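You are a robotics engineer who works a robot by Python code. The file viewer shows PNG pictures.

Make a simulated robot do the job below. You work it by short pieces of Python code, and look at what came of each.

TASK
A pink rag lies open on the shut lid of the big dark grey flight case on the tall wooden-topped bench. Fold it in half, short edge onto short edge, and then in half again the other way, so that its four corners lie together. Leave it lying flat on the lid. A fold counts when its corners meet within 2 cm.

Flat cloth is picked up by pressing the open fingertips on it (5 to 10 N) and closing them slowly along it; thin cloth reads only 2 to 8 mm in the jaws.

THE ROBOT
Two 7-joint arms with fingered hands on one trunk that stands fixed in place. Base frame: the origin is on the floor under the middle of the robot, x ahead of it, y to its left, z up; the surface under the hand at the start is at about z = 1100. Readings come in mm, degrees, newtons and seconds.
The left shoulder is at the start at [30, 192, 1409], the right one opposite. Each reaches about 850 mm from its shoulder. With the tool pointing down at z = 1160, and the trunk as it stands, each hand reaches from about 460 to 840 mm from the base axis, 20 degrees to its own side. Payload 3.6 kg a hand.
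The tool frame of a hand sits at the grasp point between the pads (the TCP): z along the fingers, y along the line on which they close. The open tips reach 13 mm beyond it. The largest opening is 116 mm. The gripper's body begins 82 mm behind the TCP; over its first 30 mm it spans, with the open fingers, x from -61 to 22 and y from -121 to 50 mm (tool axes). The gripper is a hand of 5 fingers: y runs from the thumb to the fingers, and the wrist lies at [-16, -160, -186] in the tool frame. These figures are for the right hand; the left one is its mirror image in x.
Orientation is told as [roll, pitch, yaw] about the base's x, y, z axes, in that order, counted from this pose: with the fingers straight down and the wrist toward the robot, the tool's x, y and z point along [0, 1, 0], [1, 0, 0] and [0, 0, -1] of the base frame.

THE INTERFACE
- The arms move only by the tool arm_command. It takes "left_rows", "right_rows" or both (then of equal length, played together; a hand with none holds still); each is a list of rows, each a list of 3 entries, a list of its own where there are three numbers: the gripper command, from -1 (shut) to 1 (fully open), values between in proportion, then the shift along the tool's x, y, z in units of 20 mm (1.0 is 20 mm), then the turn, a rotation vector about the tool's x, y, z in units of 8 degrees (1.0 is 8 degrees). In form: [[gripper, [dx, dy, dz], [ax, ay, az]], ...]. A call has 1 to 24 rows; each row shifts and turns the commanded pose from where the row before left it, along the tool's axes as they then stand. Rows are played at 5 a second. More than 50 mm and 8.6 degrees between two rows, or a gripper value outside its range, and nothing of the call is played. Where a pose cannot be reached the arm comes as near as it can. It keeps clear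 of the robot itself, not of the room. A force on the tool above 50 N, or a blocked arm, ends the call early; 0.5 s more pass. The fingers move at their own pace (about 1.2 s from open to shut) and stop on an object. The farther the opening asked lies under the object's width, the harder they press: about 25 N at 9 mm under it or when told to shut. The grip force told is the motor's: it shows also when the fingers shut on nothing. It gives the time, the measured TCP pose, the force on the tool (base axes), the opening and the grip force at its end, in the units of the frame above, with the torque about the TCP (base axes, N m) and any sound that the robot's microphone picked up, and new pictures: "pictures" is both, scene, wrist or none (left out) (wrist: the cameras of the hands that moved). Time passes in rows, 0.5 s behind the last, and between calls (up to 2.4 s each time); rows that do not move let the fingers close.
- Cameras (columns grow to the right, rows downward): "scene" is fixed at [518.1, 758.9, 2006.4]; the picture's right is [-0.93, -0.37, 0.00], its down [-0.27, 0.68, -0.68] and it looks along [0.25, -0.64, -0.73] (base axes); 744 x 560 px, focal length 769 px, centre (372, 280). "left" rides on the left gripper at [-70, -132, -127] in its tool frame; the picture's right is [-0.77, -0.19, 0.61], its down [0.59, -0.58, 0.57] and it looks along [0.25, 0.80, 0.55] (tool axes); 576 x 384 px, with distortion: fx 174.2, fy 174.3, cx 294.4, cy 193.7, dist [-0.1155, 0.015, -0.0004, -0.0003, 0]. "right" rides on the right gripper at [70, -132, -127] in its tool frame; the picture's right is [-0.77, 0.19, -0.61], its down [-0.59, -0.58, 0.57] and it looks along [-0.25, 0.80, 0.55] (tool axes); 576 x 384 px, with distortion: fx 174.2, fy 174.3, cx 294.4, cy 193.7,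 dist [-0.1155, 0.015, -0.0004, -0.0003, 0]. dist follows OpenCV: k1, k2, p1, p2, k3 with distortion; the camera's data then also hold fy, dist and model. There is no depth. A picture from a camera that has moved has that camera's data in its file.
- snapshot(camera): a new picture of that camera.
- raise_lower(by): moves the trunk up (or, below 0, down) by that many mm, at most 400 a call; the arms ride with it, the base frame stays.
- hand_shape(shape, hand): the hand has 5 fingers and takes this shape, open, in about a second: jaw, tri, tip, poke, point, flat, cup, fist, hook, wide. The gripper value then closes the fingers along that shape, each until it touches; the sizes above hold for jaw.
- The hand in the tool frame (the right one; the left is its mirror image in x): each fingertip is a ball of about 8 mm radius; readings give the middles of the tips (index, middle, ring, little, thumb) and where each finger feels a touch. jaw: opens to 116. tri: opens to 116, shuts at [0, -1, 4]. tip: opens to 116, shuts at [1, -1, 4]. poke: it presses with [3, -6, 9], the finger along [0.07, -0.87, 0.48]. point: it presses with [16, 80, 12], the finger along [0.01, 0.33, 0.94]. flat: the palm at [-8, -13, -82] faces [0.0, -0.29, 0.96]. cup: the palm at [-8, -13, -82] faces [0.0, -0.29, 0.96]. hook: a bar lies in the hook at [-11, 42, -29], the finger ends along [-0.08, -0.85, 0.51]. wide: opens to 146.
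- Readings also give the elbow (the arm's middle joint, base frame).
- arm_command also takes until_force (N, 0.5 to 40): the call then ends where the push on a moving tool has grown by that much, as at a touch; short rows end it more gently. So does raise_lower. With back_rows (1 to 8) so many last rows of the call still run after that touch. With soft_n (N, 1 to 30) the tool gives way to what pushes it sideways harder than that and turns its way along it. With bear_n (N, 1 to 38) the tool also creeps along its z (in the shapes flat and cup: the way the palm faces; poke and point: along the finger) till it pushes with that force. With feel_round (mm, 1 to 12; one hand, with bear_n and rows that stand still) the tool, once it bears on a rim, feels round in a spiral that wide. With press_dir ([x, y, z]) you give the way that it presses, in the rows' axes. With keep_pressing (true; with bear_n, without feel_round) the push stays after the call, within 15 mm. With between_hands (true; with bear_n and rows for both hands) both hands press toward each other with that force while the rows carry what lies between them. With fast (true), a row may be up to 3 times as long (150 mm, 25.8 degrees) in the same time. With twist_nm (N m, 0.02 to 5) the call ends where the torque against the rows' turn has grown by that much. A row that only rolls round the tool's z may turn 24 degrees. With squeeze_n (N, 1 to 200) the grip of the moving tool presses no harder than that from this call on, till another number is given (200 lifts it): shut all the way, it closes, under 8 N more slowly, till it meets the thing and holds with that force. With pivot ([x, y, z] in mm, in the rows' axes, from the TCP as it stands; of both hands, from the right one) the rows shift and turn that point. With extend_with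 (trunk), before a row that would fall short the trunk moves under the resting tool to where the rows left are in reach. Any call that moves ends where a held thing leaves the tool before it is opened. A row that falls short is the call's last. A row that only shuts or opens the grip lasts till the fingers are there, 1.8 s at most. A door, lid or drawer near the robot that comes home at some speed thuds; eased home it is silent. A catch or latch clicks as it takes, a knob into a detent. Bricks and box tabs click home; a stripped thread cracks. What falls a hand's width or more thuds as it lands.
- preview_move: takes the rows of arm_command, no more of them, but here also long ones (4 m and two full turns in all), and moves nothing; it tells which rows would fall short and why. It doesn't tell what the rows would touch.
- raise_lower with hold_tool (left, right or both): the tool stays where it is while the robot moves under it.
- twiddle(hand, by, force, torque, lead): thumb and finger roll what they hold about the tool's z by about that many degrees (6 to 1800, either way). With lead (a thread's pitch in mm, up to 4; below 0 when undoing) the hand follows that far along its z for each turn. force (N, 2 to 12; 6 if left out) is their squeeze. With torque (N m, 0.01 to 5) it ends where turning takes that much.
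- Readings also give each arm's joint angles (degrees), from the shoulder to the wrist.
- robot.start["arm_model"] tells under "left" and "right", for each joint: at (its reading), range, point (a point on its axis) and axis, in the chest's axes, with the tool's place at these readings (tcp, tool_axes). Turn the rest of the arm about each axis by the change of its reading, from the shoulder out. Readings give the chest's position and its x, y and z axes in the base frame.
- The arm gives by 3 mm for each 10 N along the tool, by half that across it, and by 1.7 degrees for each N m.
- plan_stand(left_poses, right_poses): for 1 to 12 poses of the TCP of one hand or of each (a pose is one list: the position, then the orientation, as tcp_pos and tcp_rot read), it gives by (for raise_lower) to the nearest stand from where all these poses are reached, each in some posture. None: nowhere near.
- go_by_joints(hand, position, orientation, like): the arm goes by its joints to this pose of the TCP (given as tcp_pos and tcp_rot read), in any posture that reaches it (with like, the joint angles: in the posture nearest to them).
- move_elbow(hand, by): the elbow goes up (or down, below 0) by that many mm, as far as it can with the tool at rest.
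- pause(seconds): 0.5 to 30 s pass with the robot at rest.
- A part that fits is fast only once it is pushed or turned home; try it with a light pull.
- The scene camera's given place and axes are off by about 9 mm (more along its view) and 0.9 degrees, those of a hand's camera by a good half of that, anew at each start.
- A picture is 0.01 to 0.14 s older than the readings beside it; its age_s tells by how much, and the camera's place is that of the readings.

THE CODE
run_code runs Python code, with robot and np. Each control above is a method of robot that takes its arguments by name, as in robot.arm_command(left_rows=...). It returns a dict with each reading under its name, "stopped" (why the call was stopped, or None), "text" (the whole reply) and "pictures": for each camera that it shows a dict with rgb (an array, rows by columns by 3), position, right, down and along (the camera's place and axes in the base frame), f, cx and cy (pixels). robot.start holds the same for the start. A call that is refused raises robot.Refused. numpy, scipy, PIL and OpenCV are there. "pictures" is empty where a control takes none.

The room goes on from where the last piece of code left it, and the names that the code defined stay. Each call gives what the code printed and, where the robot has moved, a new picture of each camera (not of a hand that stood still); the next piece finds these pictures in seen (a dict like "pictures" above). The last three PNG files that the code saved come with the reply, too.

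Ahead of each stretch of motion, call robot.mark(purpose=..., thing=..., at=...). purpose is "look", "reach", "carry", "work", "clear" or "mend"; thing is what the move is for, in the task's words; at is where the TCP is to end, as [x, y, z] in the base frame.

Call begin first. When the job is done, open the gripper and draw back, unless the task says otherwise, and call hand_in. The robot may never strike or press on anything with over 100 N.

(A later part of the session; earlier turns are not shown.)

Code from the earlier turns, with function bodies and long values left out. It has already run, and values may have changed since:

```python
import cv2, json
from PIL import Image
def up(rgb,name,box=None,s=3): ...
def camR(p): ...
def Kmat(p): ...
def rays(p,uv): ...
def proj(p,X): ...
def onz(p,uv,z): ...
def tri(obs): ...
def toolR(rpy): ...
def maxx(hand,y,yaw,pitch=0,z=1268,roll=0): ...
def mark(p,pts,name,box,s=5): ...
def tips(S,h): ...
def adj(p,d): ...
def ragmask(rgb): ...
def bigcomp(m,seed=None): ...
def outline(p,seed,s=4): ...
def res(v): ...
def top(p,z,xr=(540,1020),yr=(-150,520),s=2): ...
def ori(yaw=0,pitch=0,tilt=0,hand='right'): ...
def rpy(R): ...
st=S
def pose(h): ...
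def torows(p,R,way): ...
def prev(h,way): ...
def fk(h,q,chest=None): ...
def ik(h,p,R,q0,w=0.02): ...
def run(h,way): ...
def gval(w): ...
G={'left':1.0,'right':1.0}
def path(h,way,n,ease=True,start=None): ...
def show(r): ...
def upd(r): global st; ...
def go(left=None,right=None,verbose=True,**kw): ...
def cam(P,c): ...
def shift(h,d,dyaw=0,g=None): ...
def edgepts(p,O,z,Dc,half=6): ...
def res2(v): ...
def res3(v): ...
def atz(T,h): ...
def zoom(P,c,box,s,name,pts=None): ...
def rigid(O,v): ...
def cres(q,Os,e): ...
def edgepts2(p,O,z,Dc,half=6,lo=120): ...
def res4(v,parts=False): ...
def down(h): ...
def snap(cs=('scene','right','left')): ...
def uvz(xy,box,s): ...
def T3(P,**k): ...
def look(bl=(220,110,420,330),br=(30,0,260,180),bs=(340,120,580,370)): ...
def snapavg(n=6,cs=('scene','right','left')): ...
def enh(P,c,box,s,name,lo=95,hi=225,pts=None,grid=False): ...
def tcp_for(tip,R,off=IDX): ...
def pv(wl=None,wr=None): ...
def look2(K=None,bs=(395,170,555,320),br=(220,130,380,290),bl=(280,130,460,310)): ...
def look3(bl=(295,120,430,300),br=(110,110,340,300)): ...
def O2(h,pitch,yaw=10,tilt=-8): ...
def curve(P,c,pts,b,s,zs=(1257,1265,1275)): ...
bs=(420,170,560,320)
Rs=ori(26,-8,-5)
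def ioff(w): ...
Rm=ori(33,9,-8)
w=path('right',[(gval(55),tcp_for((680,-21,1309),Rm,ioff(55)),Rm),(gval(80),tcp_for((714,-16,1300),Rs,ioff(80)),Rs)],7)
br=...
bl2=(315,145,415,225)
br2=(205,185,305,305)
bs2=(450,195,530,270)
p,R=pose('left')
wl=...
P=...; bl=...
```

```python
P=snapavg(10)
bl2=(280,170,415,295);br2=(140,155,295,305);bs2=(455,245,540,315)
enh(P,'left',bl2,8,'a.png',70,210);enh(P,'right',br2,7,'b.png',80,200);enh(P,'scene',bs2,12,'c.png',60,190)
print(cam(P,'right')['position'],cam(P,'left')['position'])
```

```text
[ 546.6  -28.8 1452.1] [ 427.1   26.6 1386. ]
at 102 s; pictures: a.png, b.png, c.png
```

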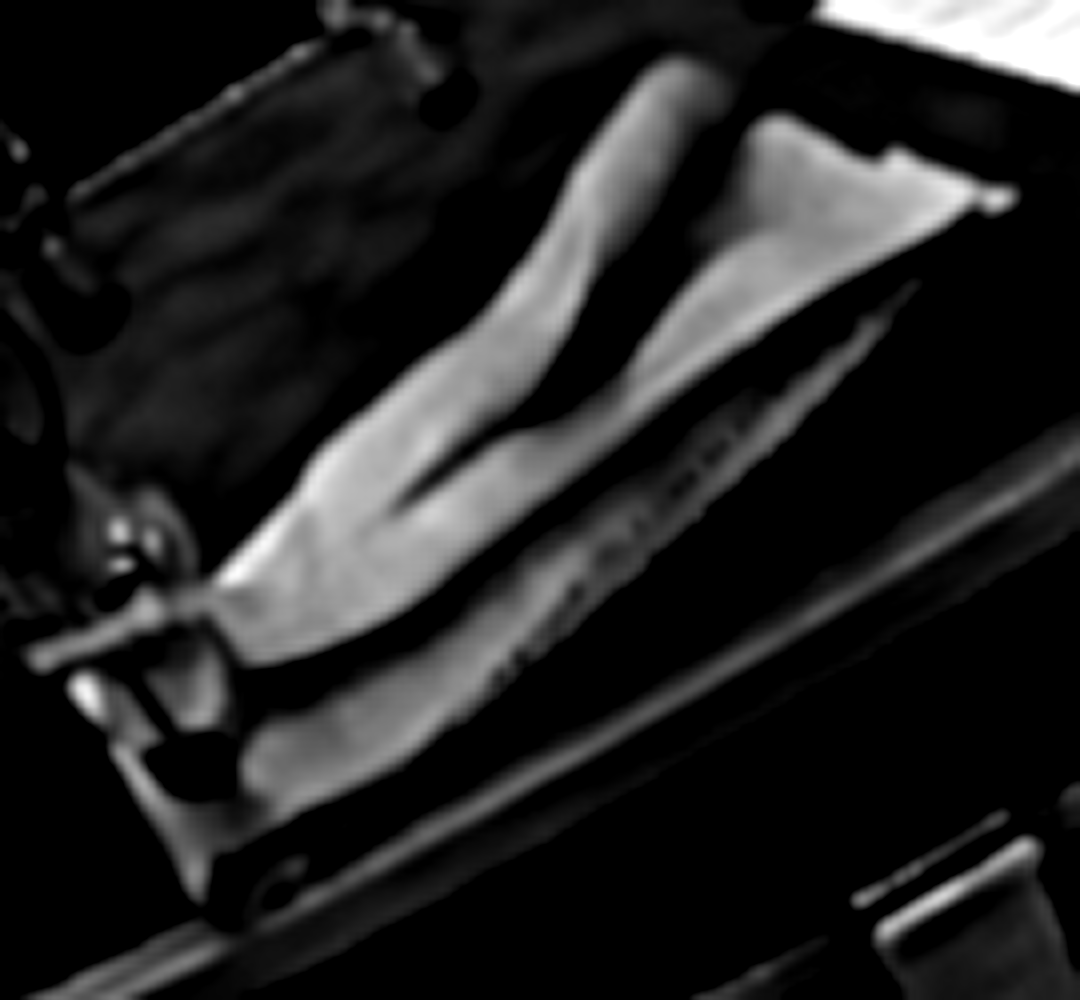

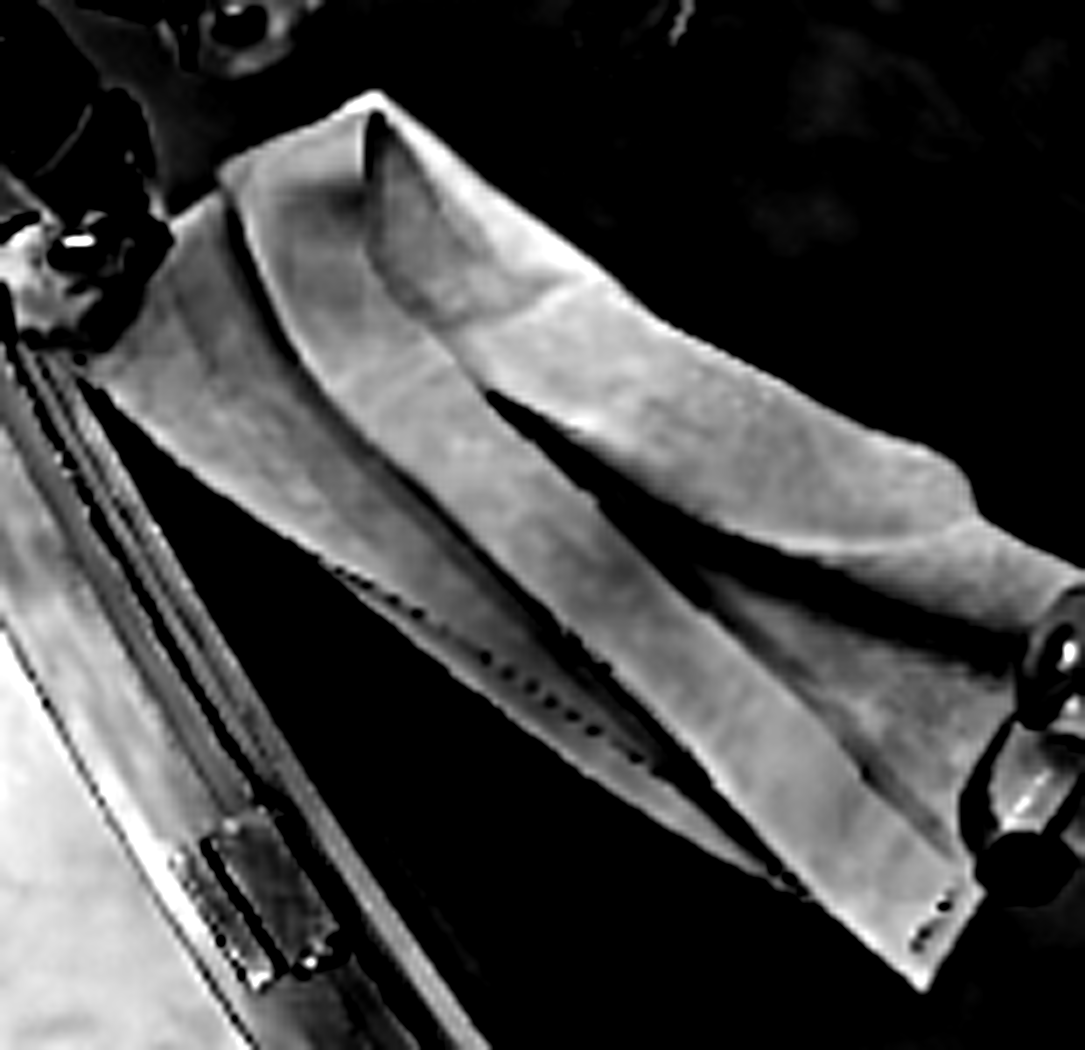

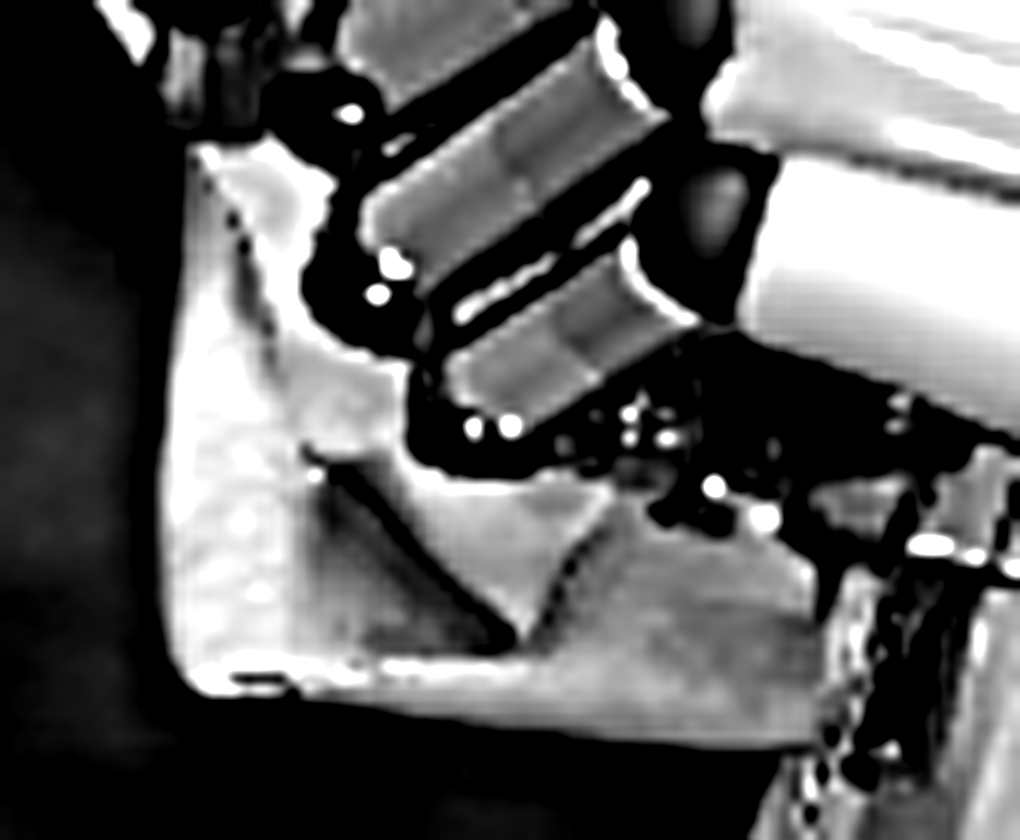

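```python
print('left apex',T3(P,right=((225,172),br2,7),scene=((525,650),bs2,12)))
print('left kink',T3(P,right=((375,95),br2,7),scene=((195,685),bs2,12)))
print('left near corner',T3(P,right=((85,375),br2,7),left=((205,895),bl2,8)))
print('band back pt',T3(P,right=((370,265),br2,7),scene=((330,460),bs2,12)))
print('band back pt',T3(P,right=((440,335),br2,7),scene=((330,460),bs2,12)))
print('front corner',T3(P,right=((922,990),br2,7),left=((1015,197),bl2,8)))
print('back corner',T3(P,right=((965,875),br2,7),left=((893,148),bl2,8)))
print('back corner',T3(P,right=((950,900),br2,7),left=((893,148),bl2,8)))
print('band corner',T3(P,right=((900,965),br2,7),left=((972,190),bl2,8)))
def col(P,c,box,s,name,gain=1.5):
    f=P[c]['f32'][box[1]:box[3],box[0]:box[2]]
    f=cv2.resize(f,None,fx=s,fy=s,interpolation=cv2.INTER_LANCZOS4)
    f=f+1.2*(f-cv2.GaussianBlur(f,(0,0),s*1.5))
    Image.fromarray(np.clip((f-20)*gain,0,255).astype(np.uint8)).save(name)
col(P,'right',(230,240,300,305),15,'a.png',1.4);col(P,'right',(150,160,230,235),13,'b.png',1.4);col(P,'left',(355,170,415,220),17,'c.png',1.4)
```

```text
left apex (array([ 600.5,   90.4, 1269. ]), np.float64(0.3))
left kink (array([ 633. ,  102.3, 1260.9]), np.float64(0.5))
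left near corner (array([ 571.8,   76.7, 1260.5]), np.float64(5.5))
band back pt (array([ 621.7,   69.1, 1263.9]), np.float64(6.1))
band back pt (array([ 626.4,   57.6, 1252.7]), np.float64(3.5))
front corner (array([ 622.2,  -74.2, 1258.9]), np.float64(1.1))
back corner (array([ 633.4,  -63.8, 1271.8]), np.float64(1.0))
back corner (array([ 628.3,  -63.1, 1274.3]), np.float64(2.3))
band corner (array([ 619.3,  -67.2, 1265.9]), np.float64(1.5))
at 102 s; pictures: a.png, b.png, c.png
```

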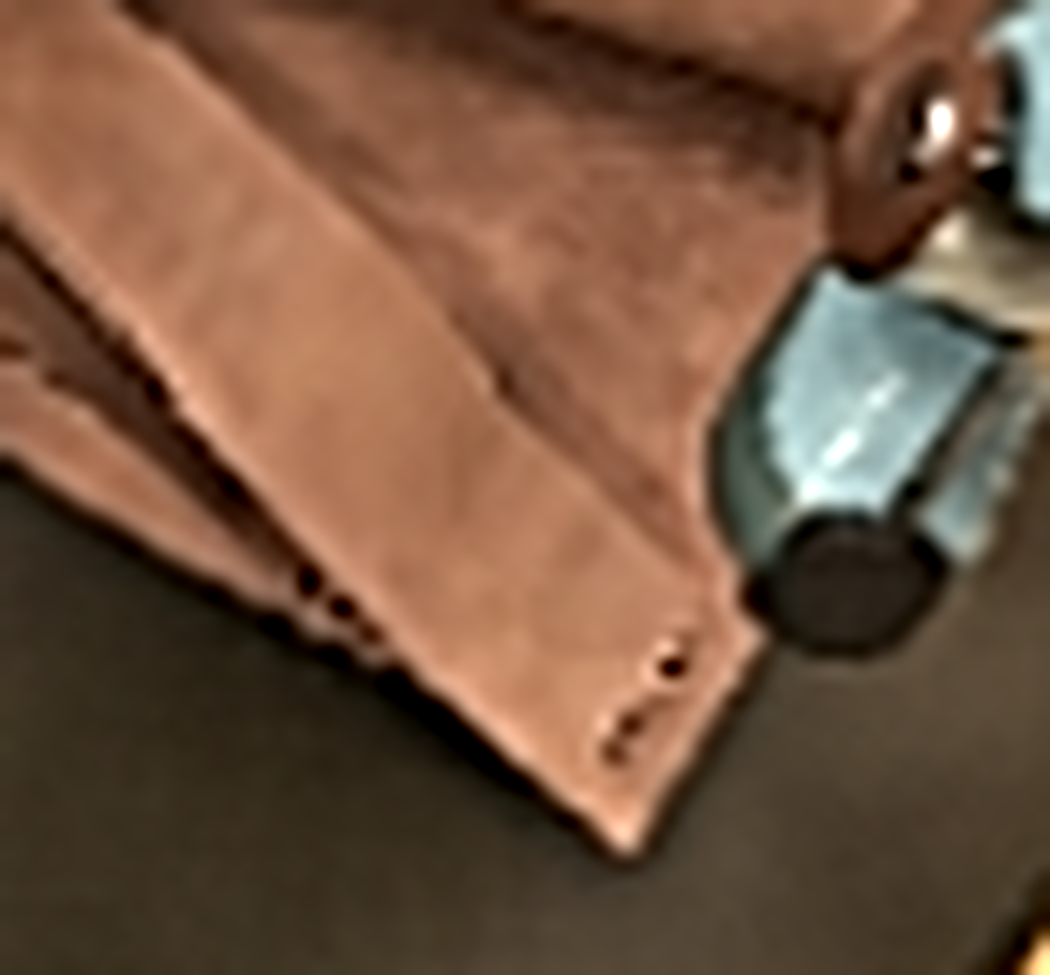

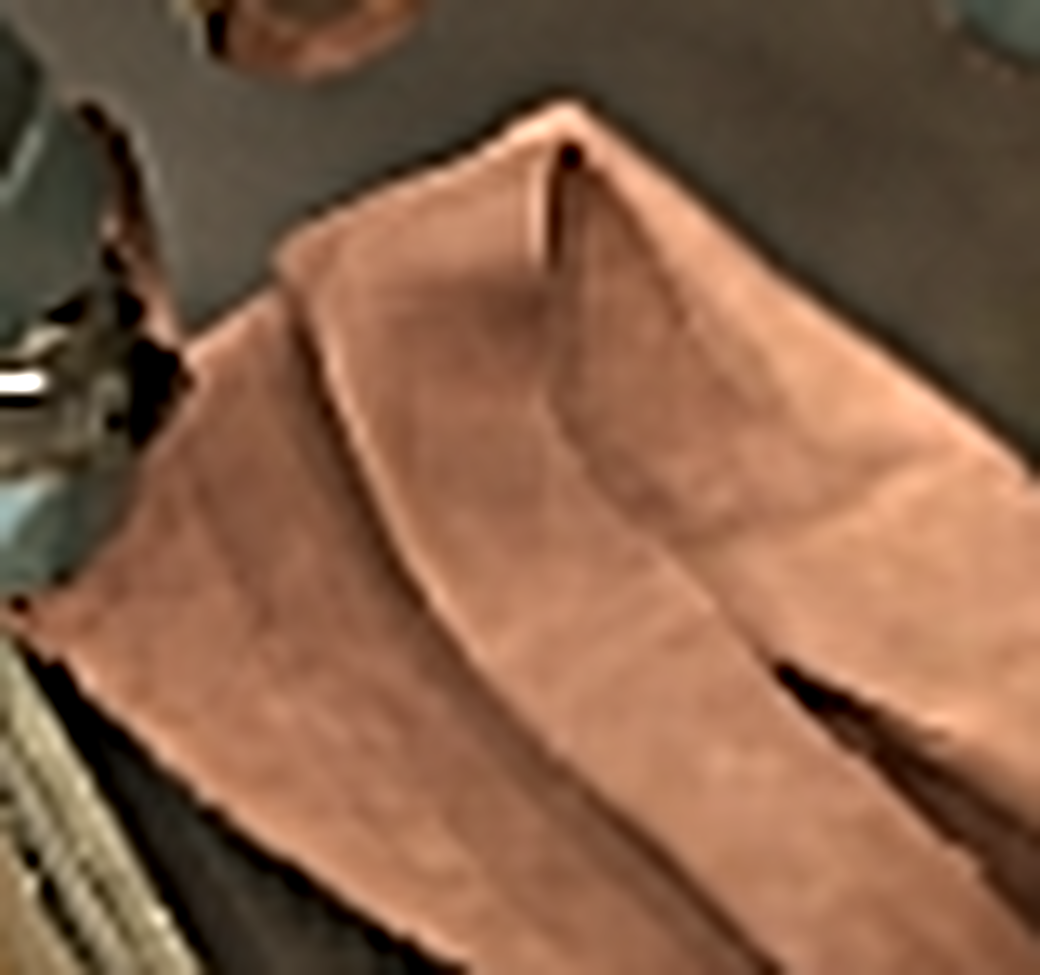

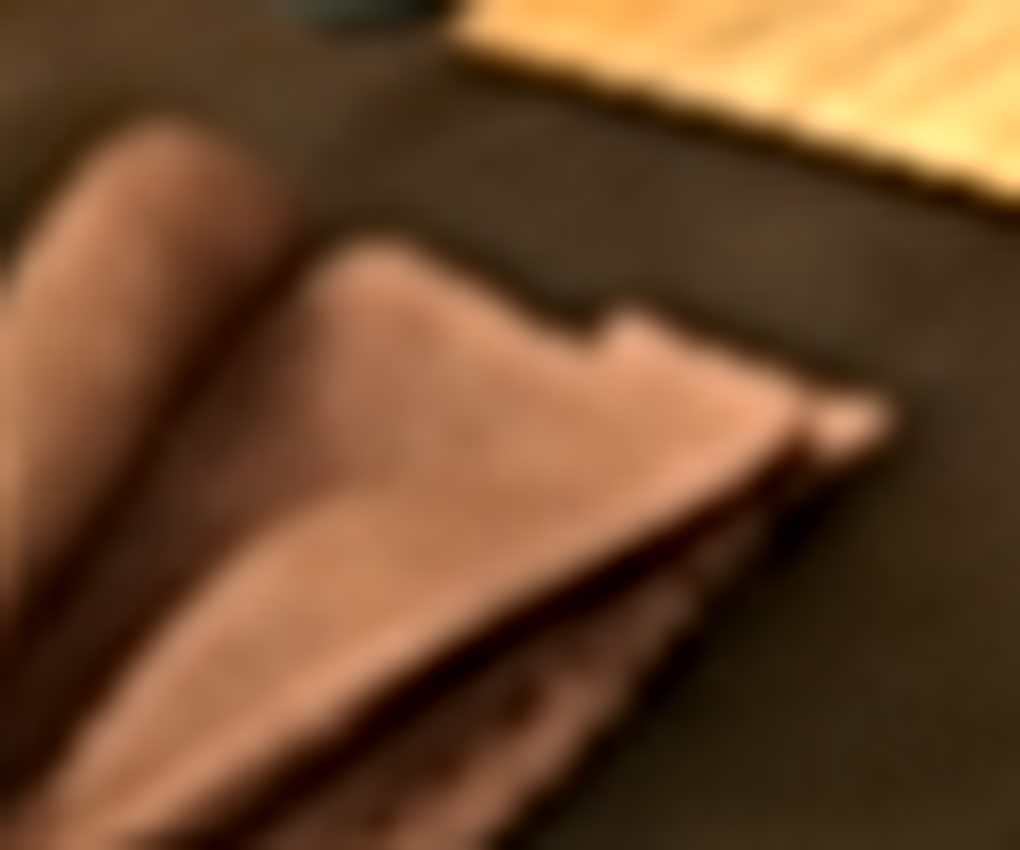

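```python
print('hem free corner',T3(P,right=((372,115),br2,7),scene=((318,470),bs2,12)))
print('hem free corner',T3(P,right=((372,100),br2,7),scene=((305,450),bs2,12)))
def stereo(P,c1,pts,b1,s1,c2,line,b2,s2,zs=np.arange(1254,1305,.25)):
    ln=np.array([uvz(q,b2,s2) for q in line]);dn=np.concatenate([np.linspace(ln[i],ln[i+1],60) for i in range(len(ln)-1)])
    out=[]
    for xy in pts:
        X=np.array([onz(cam(P,c1),uvz(xy,b1,s1),z)[0] for z in zs]);uv=proj(cam(P,c2),X)
        d=np.linalg.norm(uv[:,None]-dn[None],axis=2).min(1);i=d.argmin();print(xy,X[i],round(d[i],2));out.append(X[i])
    return np.array(out)
print('band front');F=stereo(P,'right',[(240,215),(300,365),(400,470),(500,570),(600,668),(700,770),(800,890)],br2,7,'left',[(215,610),(250,662),(330,645),(420,600),(520,510),(620,420),(720,350),(850,265),(970,195)],bl2,8)
print('band back');B=stereo(P,'right',[(490,390),(595,497),(700,608),(790,700),(870,780)],br2,7,'left',[(400,512),(470,458),(520,432),(560,420),(620,385),(660,320),(700,270),(760,238),(893,148)],bl2,8)
print('outer crease');C=stereo(P,'right',[(560,425),(680,510),(780,550),(880,590),(1000,635)],br2,7,'left',[(400,505),(470,440),(530,390),(580,300),(620,240),(690,140),(728,95)],bl2,8)
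print('near edge');N=stereo(P,'right',[(120,410),(220,495),(330,570),(500,710),(650,810),(770,880)],br2,7,'left',[(205,895),(260,820),(400,770),(470,715),(600,600),(750,470),(850,370),(915,285)],bl2,8)
```

```text
hem free corner (array([ 624.2,   85.3, 1280.7]), np.float64(2.5))
hem free corner (array([ 625.2,   86.1, 1283.7]), np.float64(3.3))
band front
(240, 215) [ 593.1   69.  1290.8] 6.18
(300, 365) [ 594.7   53.5 1272. ] 0.07
(400, 470) [ 599.5   33.2 1269.5] 0.11
(500, 570) [ 602.6   12.1 1272.5] 0.11
(600, 668) [ 606.2   -7.6 1273.2] 0.09
(700, 770) [ 609.9  -27.6 1272. ] 0.06
(800, 890) [ 611.8  -49.8 1270.8] 0.06
band back
(490, 390) [ 616.2   37.6 1272.5] 1.26
(595, 497) [ 621.3   15.3 1270.2] 0.03
(700, 608) [ 625.9   -7.7 1267.8] 0.03
(790, 700) [ 625.4  -27.5 1275.8] 0.07
(870, 780) [ 629.   -44.3 1273.8] 0.05
outer crease
(560, 425) [ 623.    28.1 1270.8] 0.03
(680, 510) [ 630.9    6.6 1271.5] 0.02
(780, 550) [ 638.4   -8.  1276.2] 0.01
(880, 590) [ 647.1  -22.4 1278.5] 0.05
(1000, 635) [ 658.8  -40.  1280.2] 0.08
near edge
(120, 410) [ 572.    59.5 1267.8] 0.11
(220, 495) [ 578.5   44.1 1262.2] 0.08
(330, 570) [ 586.1   27.3 1260.2] 0.12
(500, 710) [ 595.2   -3.2 1260.2] 0.02
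(650, 810) [ 604.8  -27.7 1259.2] 0.05
(770, 880) [ 612.5  -46.9 1261. ] 0.05
at 102 s; pictures: none, as the robot has not moved
```

```python
print('inner hump',T3(P,left=((380,240),(355,170,415,220),17),scene=((450,312),bs,7)))
U=np.array([.956,.292,0]);V=np.array([-.292,.956,0])
def uv(u,v,z): return u*U+v*V+np.array([0,0,z])
print(np.array(st['left_fingertips']))
RL=O2('left',-5,2,-4)
Rm=O2('left',6,3,-6)
w=path('left',[(gval(68),tcp_for(uv(653,-106,1302),Rm,ioff(68)),Rm),(gval(70),tcp_for(uv(652,-97,1277),RL,ioff(70)),RL)],7)
for g,p,R in w: 
    ww=(g+1)*58;print(p+R@ioff(ww),p+R@np.array([0,-ww/2-8.5,4.5]))
if pv(wl=w):
    robot.mark(purpose='mend',thing='turned-back hem of the rag',at=w[-1][1].round().tolist())
    go(left=w,verbose=False)
    P=snapavg(6);print(tips(st,'left')[[0,4]])
    bl=(260,160,440,330)
    zoom(P,'left',bl,5,'a.png');zoom(P,'right',(130,130,330,320),5,'b.png');zoom(P,'scene',(420,190,560,330),7,'c.png')
```

```text
inner hump (array([ 663.2,  -58.5, 1273.5]), np.float64(0.4))
[[  0.5  38.8   5.8]
 [ 10.6 -20.1 -41.4]
 [ 26.2 -26.2 -51.7]
 [ 37.6 -27.7 -60.7]
 [  0.1 -41.2   5.2]]
[ 650.1   70.7 1315.8] [ 573.1   76.  1288.9]
[ 652.4   77.2 1312.4] [ 572.9   82.4 1290.5]
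[ 654.2   83.9 1307.7] [ 572.1   88.7 1292. ]
[ 655.2   89.3 1302. ] [ 570.8   93.8 1293.1]
[ 654.7   93.4 1293.9] [ 569.    97.4 1291.7]
[ 653.2   96.2 1284.3] [ 566.8   99.6 1287.8]
[ 651.6   97.7 1277. ] [ 565.   100.7 1284.6]
['every row is in reach']
stopped None; time_s 104.2; left_tcp_pos [609.5, 99.1, 1287.3]; left_tcp_rot [-4.4, 4.8, -2.2]; left_wrist_force [2.0, -0.4, -0.4]; left_gripper_width 69.7; left_grasp_force 0.0; right_tcp_pos [672.3, -34.9, 1309.9]; right_tcp_rot [4.8, 8.1, 26.0]; right_wrist_force [0.0, 1.1, -1.0]; right_gripper_width 80.9; right_grasp_force 0.0; 
[[ 650.7   96.5 1278.5]
 [ 565.1  100.4 1285.5]]
at 104 s; pictures: scene, left, a.png, b.png, c.png
```

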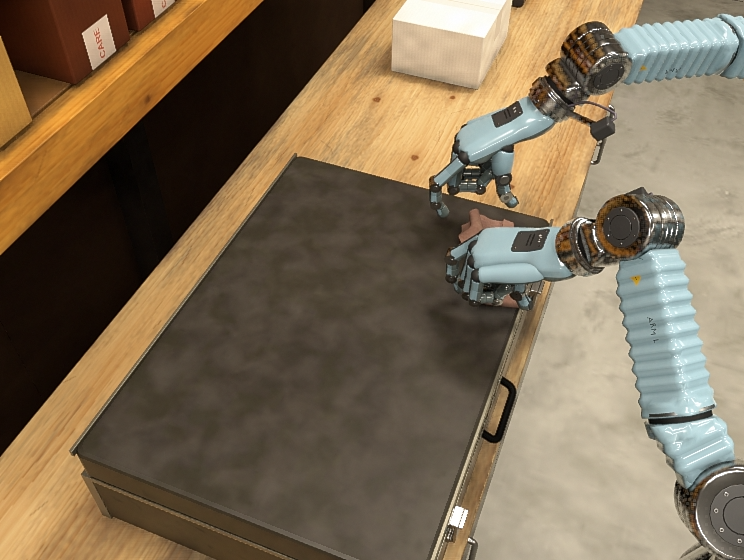

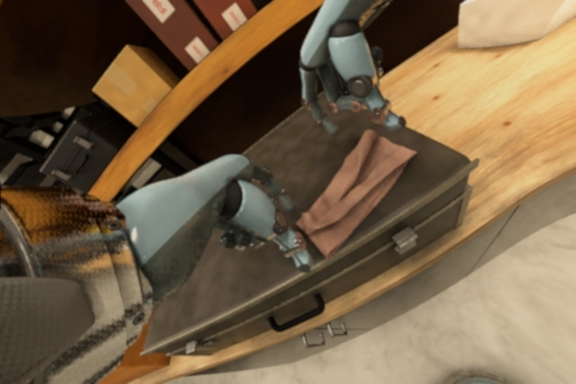

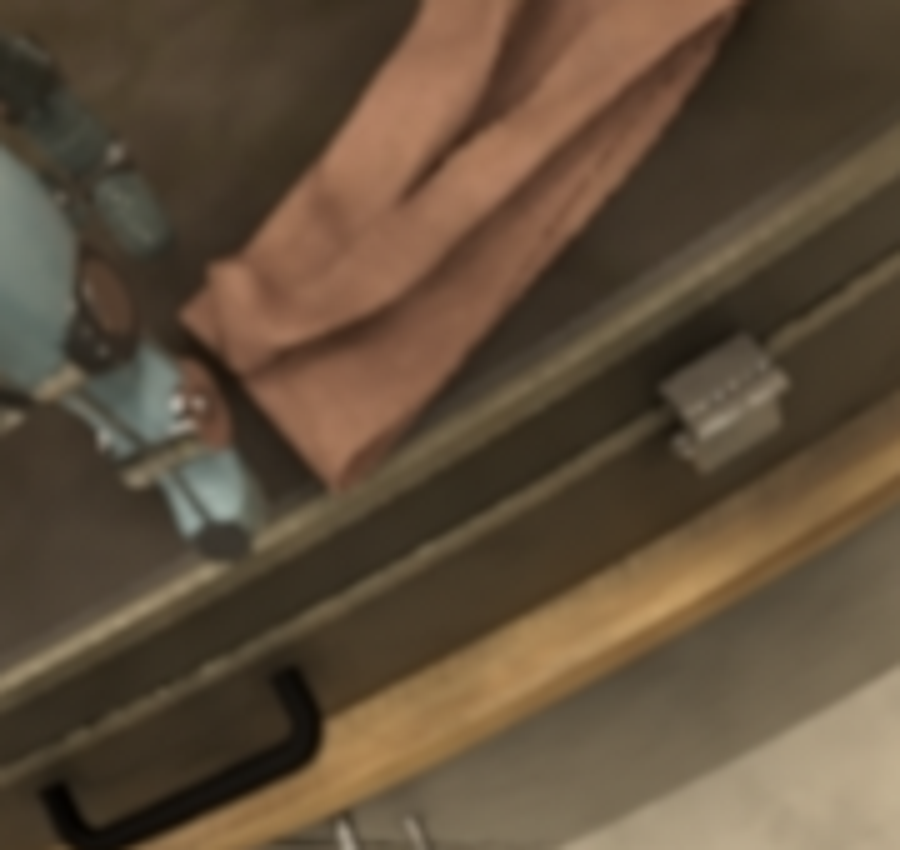

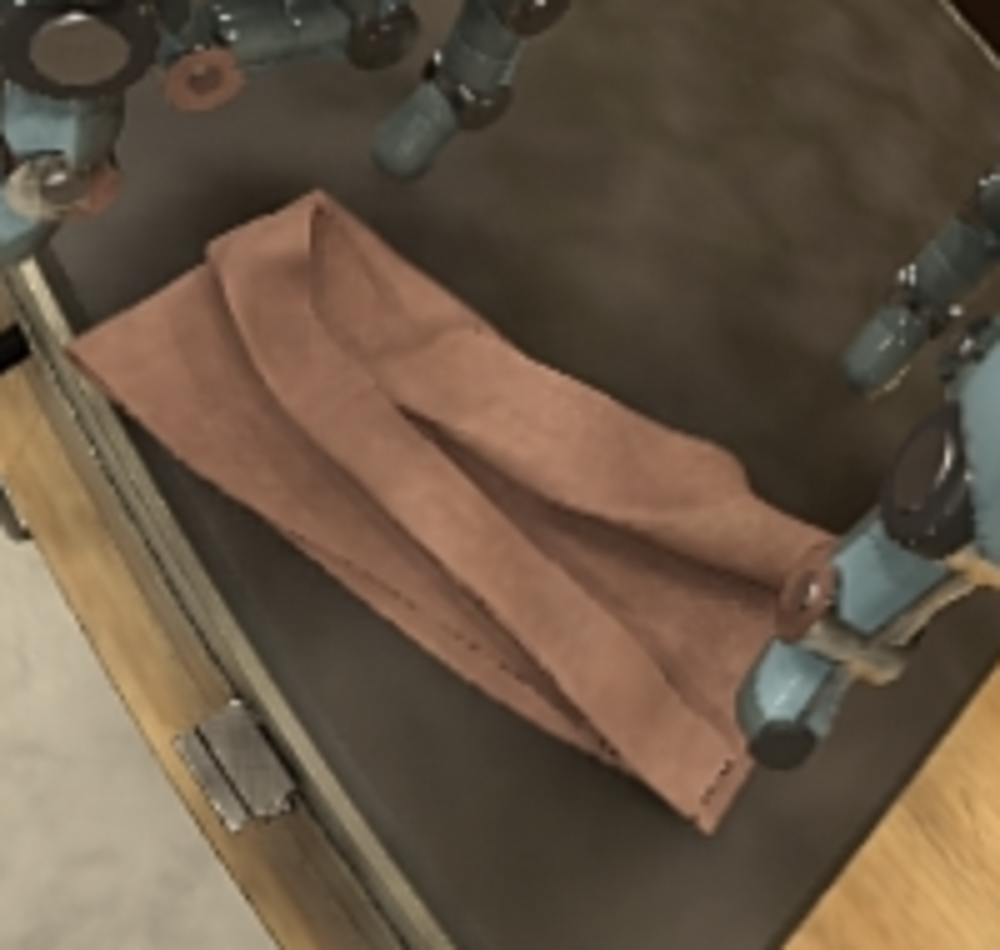

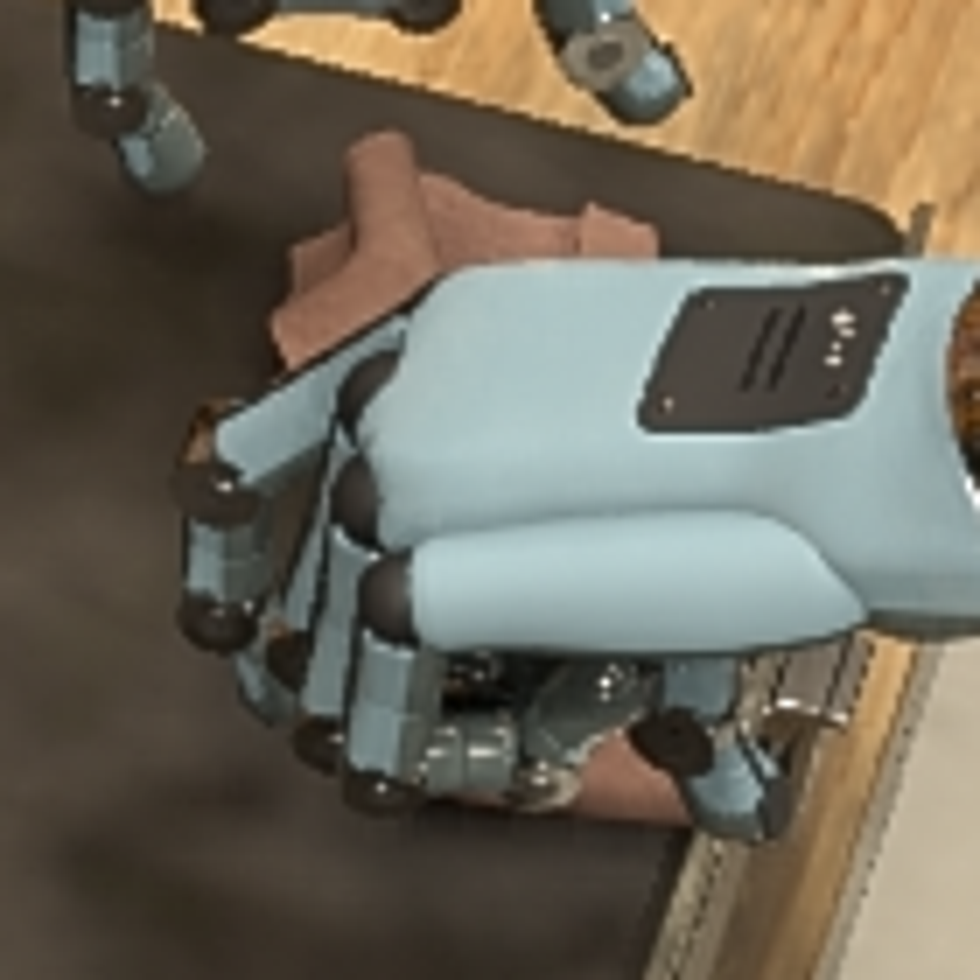

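```python
br=(130,130,330,320);bs=(420,190,560,330)
X,e=T3(P,left=((210,265),bl,5),right=((318,205),br,5));print('free corner',X,e,X@U,X@V)
X,e=T3(P,left=((212,265),bl,5),right=((318,192),br,5));print('free corner',X,e,X@U,X@V)
X,e=T3(P,left=((180,318),bl,5),right=((318,192),br,5));print('kink',X,e,X@U,X@V)
X,e=T3(P,left=((243,378),bl,5),right=((208,250),br,5));print('apex',X,e,X@U,X@V)
X,e=T3(P,left=((338,490),bl,5),right=((65,350),br,5));print('near',X,e,X@U,X@V)
X,e=T3(P,left=((145,232),bl,5),right=((402,152),br,5));print('index',X,e,X@U,X@V)
col(P,'left',(280,185,360,265),13,'a.png',1.4);col(P,'right',(150,150,240,235),12,'b.png',1.4)
pts=[uv(640,-97,1275),uv(625,-97,1274),uv(615,-97,1280),uv(600,-97,1288)]
```

```text
free corner [ 619.2   81.5 1287.2] 0.1 615.7530867660356 -102.93399388533334
free corner [ 618.7   81.7 1289.2] 1.3 615.3048560857449 -102.59021242842267
kink [ 632.   101.8 1262.5] 0.2 633.9432279641916 -87.24805258031374
apex [ 599.9   89.9 1269.5] 0.0 599.7467322237563 -89.23992093898761
near [ 567.3   81.9 1262.7] 0.0 566.2251729565024 -87.35112217852847
index [ 649.1   96.1 1279.1] 0.8 648.5666739687192 -97.636657751492
at 104 s; pictures: a.png, b.png
```

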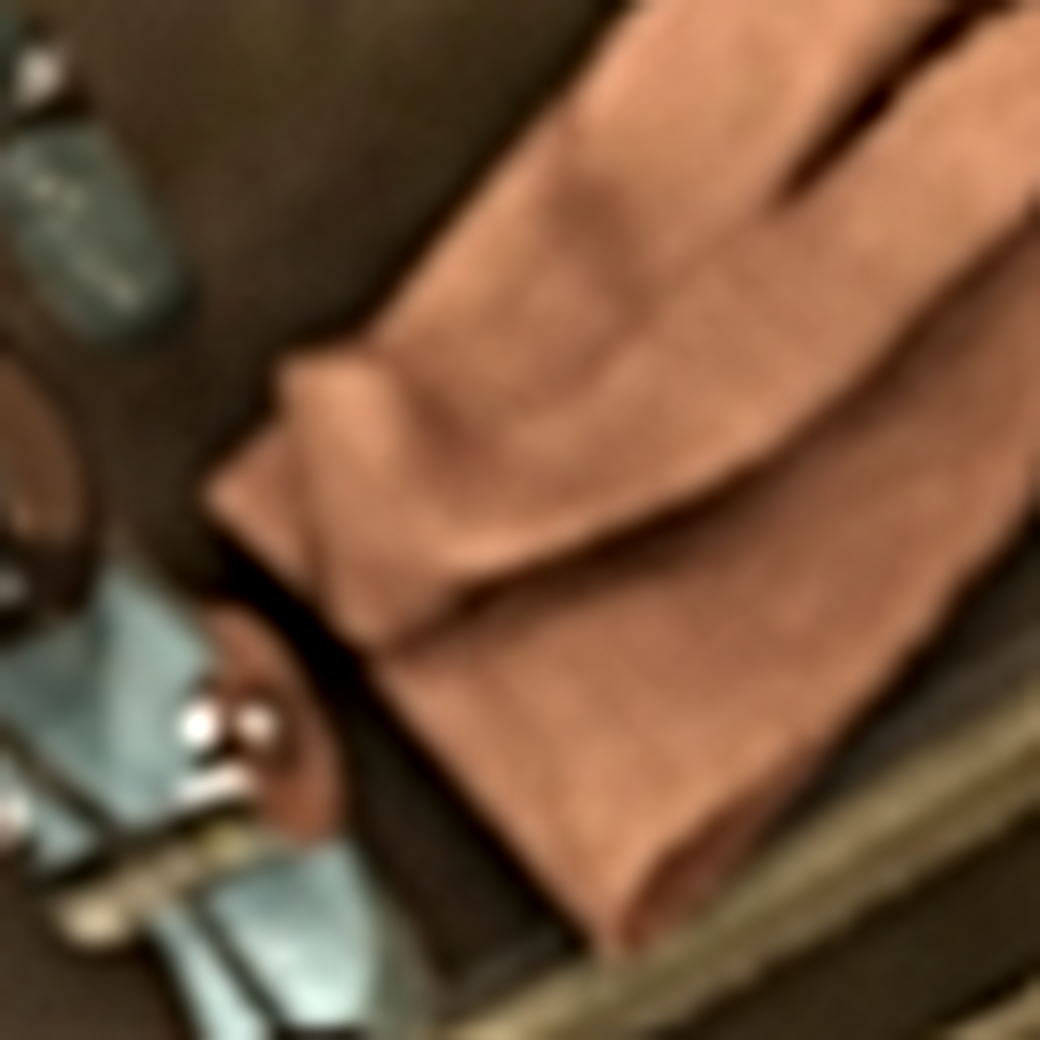

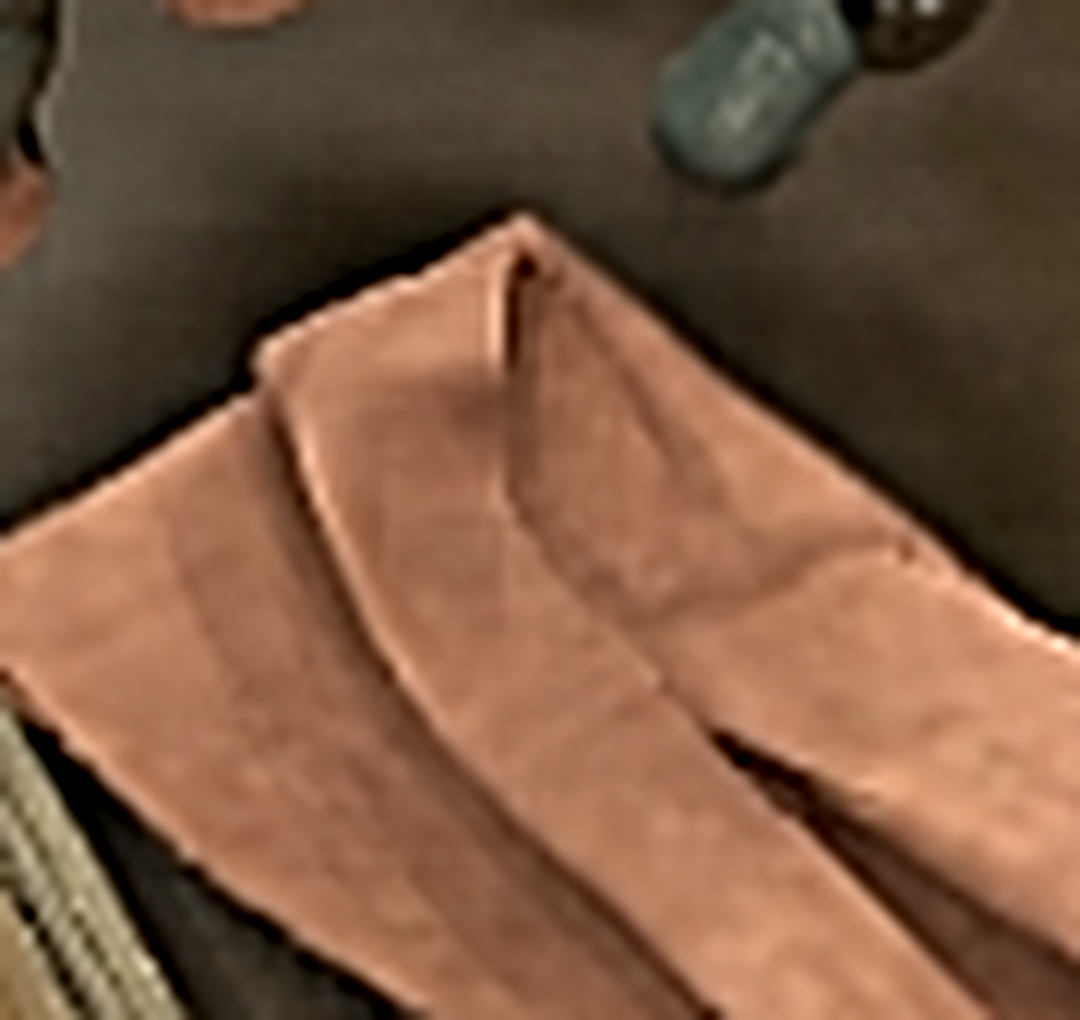

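```python
off=np.array(st['left_fingertips'][0]);print(off)
g=G['left']
way=[(640,-101,1276),(624,-104,1274.5),(610,-105,1279),(596,-104,1285),(582,-103,1284),(572,-102,1281)]
w=path('left',[(g,tcp_for(uv(*q),RL,off),RL) for q in way],12)
for g_,p,R in w: X=p+R@off;print(round(X@U,1),round(X@V,1),round(X[2],1))
if pv(wl=w):
    robot.mark(purpose='mend',thing='turned-back hem of the rag',at=w[-1][1].round().tolist())
    go(left=w,verbose=False)
    P=snapavg(6);print(tips(st,'left')[[0,4]])
    bl=(240,100,420,270);br=(130,130,330,320);bs=(420,190,560,330)
    zoom(P,'left',bl,5,'a.png');zoom(P,'right',br,5,'b.png');zoom(P,'scene',bs,7,'c.png')
```

```text
[-0.6 41.9  5.4]
646.4 -99.0 1277.4
641.0 -100.5 1276.3
634.5 -102.1 1275.3
626.9 -103.5 1274.6
618.9 -104.4 1275.3
610.8 -104.9 1278.5
603.0 -104.6 1282.4
595.4 -103.9 1285.0
587.8 -103.4 1284.6
581.0 -102.9 1283.9
575.5 -102.3 1282.5
571.5 -101.9 1281.0
['every row is in reach']
stopped None; time_s 106.9; left_tcp_pos [534.6, 71.7, 1289.3]; left_tcp_rot [-3.5, 5.0, -1.4]; left_wrist_force [-0.5, 0.3, -1.0]; left_gripper_width 69.7; left_grasp_force 0.0; right_tcp_pos [672.2, -35.0, 1309.9]; right_tcp_rot [4.8, 8.1, 26.0]; right_wrist_force [0.5, 0.7, -0.2]; right_gripper_width 80.9; right_grasp_force 0.0; 
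[[ 575.8   69.8 1280.3]
 [ 490.2   72.4 1287.7]]
at 107 s; pictures: scene, left, a.png, b.png, c.png
```

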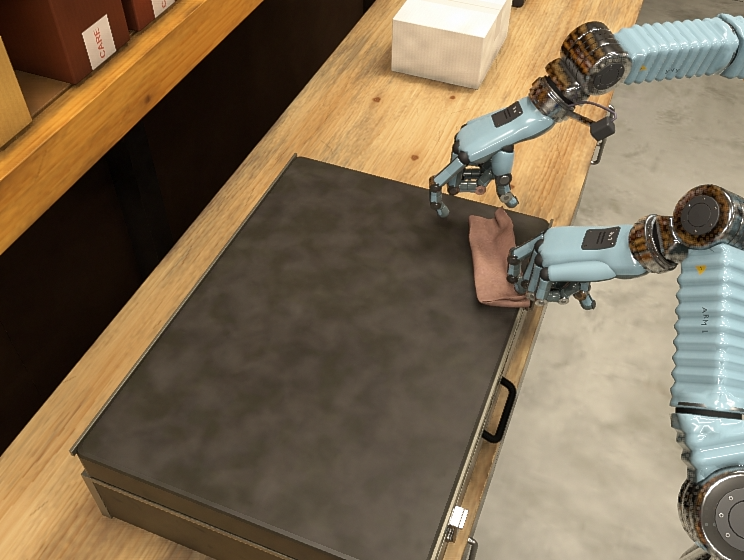

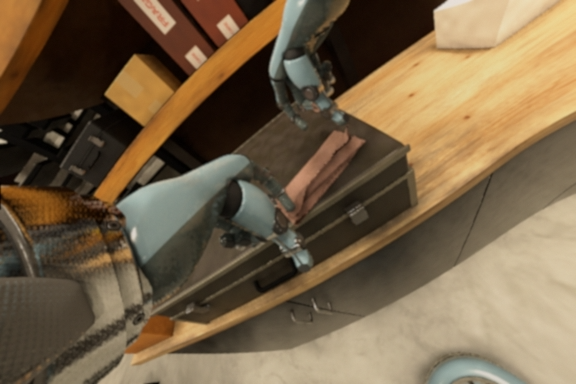

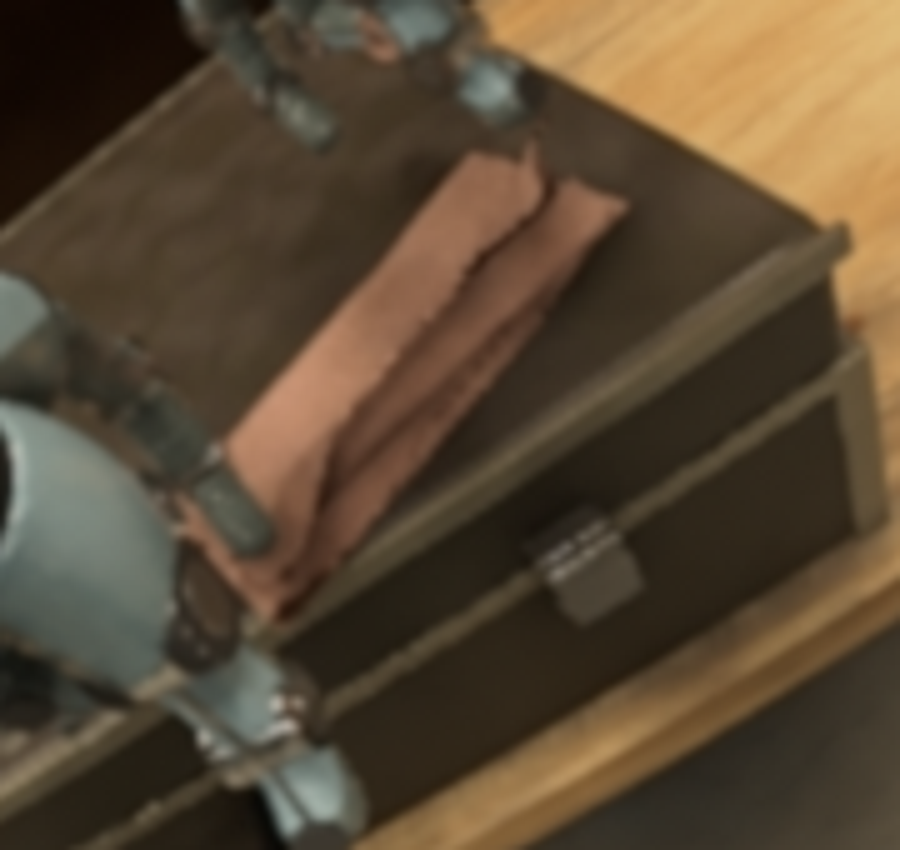

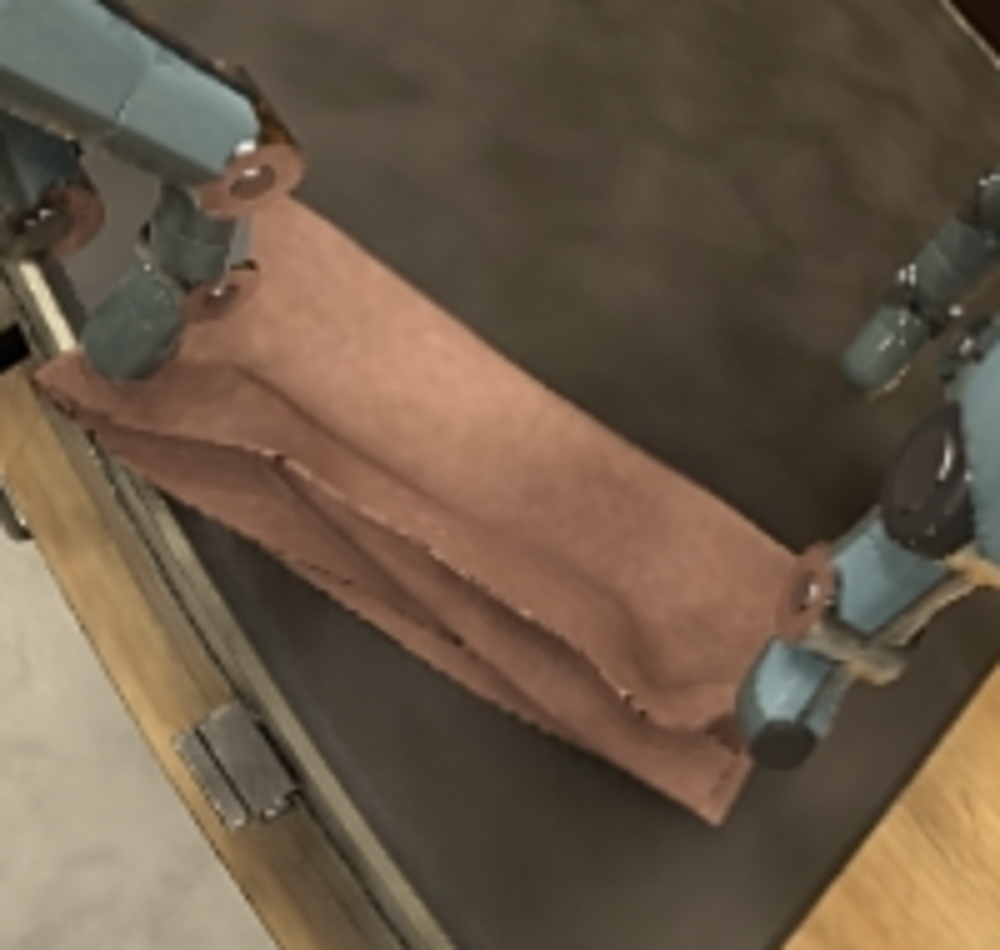

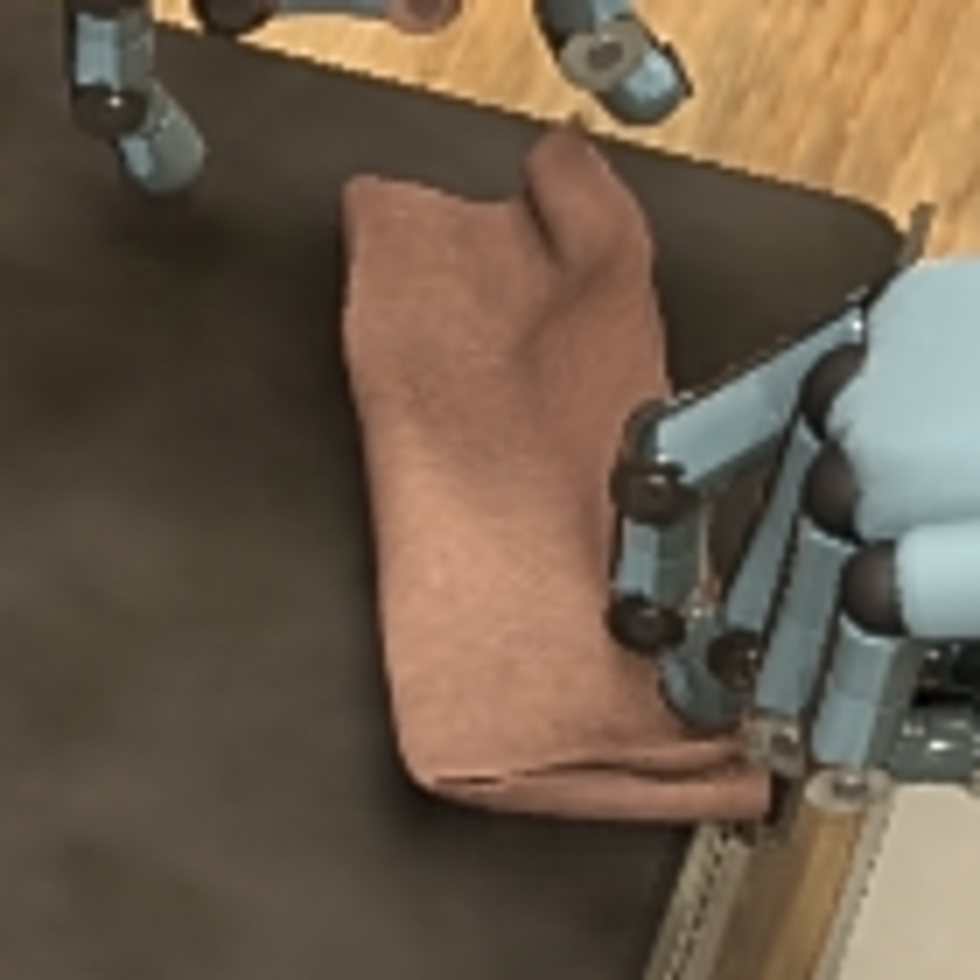

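```python
P=snapavg(10)
def rep(n,**k):
    X,e=T3(P,**k);print(n,X,e,'u,v',round(X@U,1),round(X@V,1));return X
rep('outer corner',left=((530,140),bl,5),scene=((578,118),bs,7))
rep('outer fold2 end',left=((470,153),bl,5),scene=((350,178),bs,7))
rep('near corner R',left=((628,206),bl,5),right=((718,825),br,5))
rep('hem corner',left=((568,178),bl,5),right=((745,755),br,5))
rep('near corner L',left=((278,615),bl,5),right=((35,378),br,5))
rep('kink',right=((290,195),br,5),scene=((415,775),bs,7))
bl2=(275,115,375,230);br2=(130,180,295,305)
col(P,'left',bl2,9,'a.png',1.5);col(P,'right',br2,7,'b.png',1.5);col(P,'scene',(460,195,540,315),9,'c.png',1.4)
```

```text
outer corner [ 639.1  -62.5 1289.9] 1.3 u,v 592.7 -246.4
outer fold2 end [ 683.1  -53.4 1269.4] 0.4 u,v 637.5 -250.5
near corner R [ 625.3  -76.4 1256.6] 0.2 u,v 575.5 -255.6
hem corner [ 632.7  -65.7 1273.1] 0.4 u,v 585.7 -247.6
near corner L [ 559.7   74.4 1266.3] 1.4 u,v 556.8 -92.3
kink [ 623.8  100.2 1266.1] 0.1 u,v 625.6 -86.4
at 107 s; pictures: a.png, b.png, c.png
```

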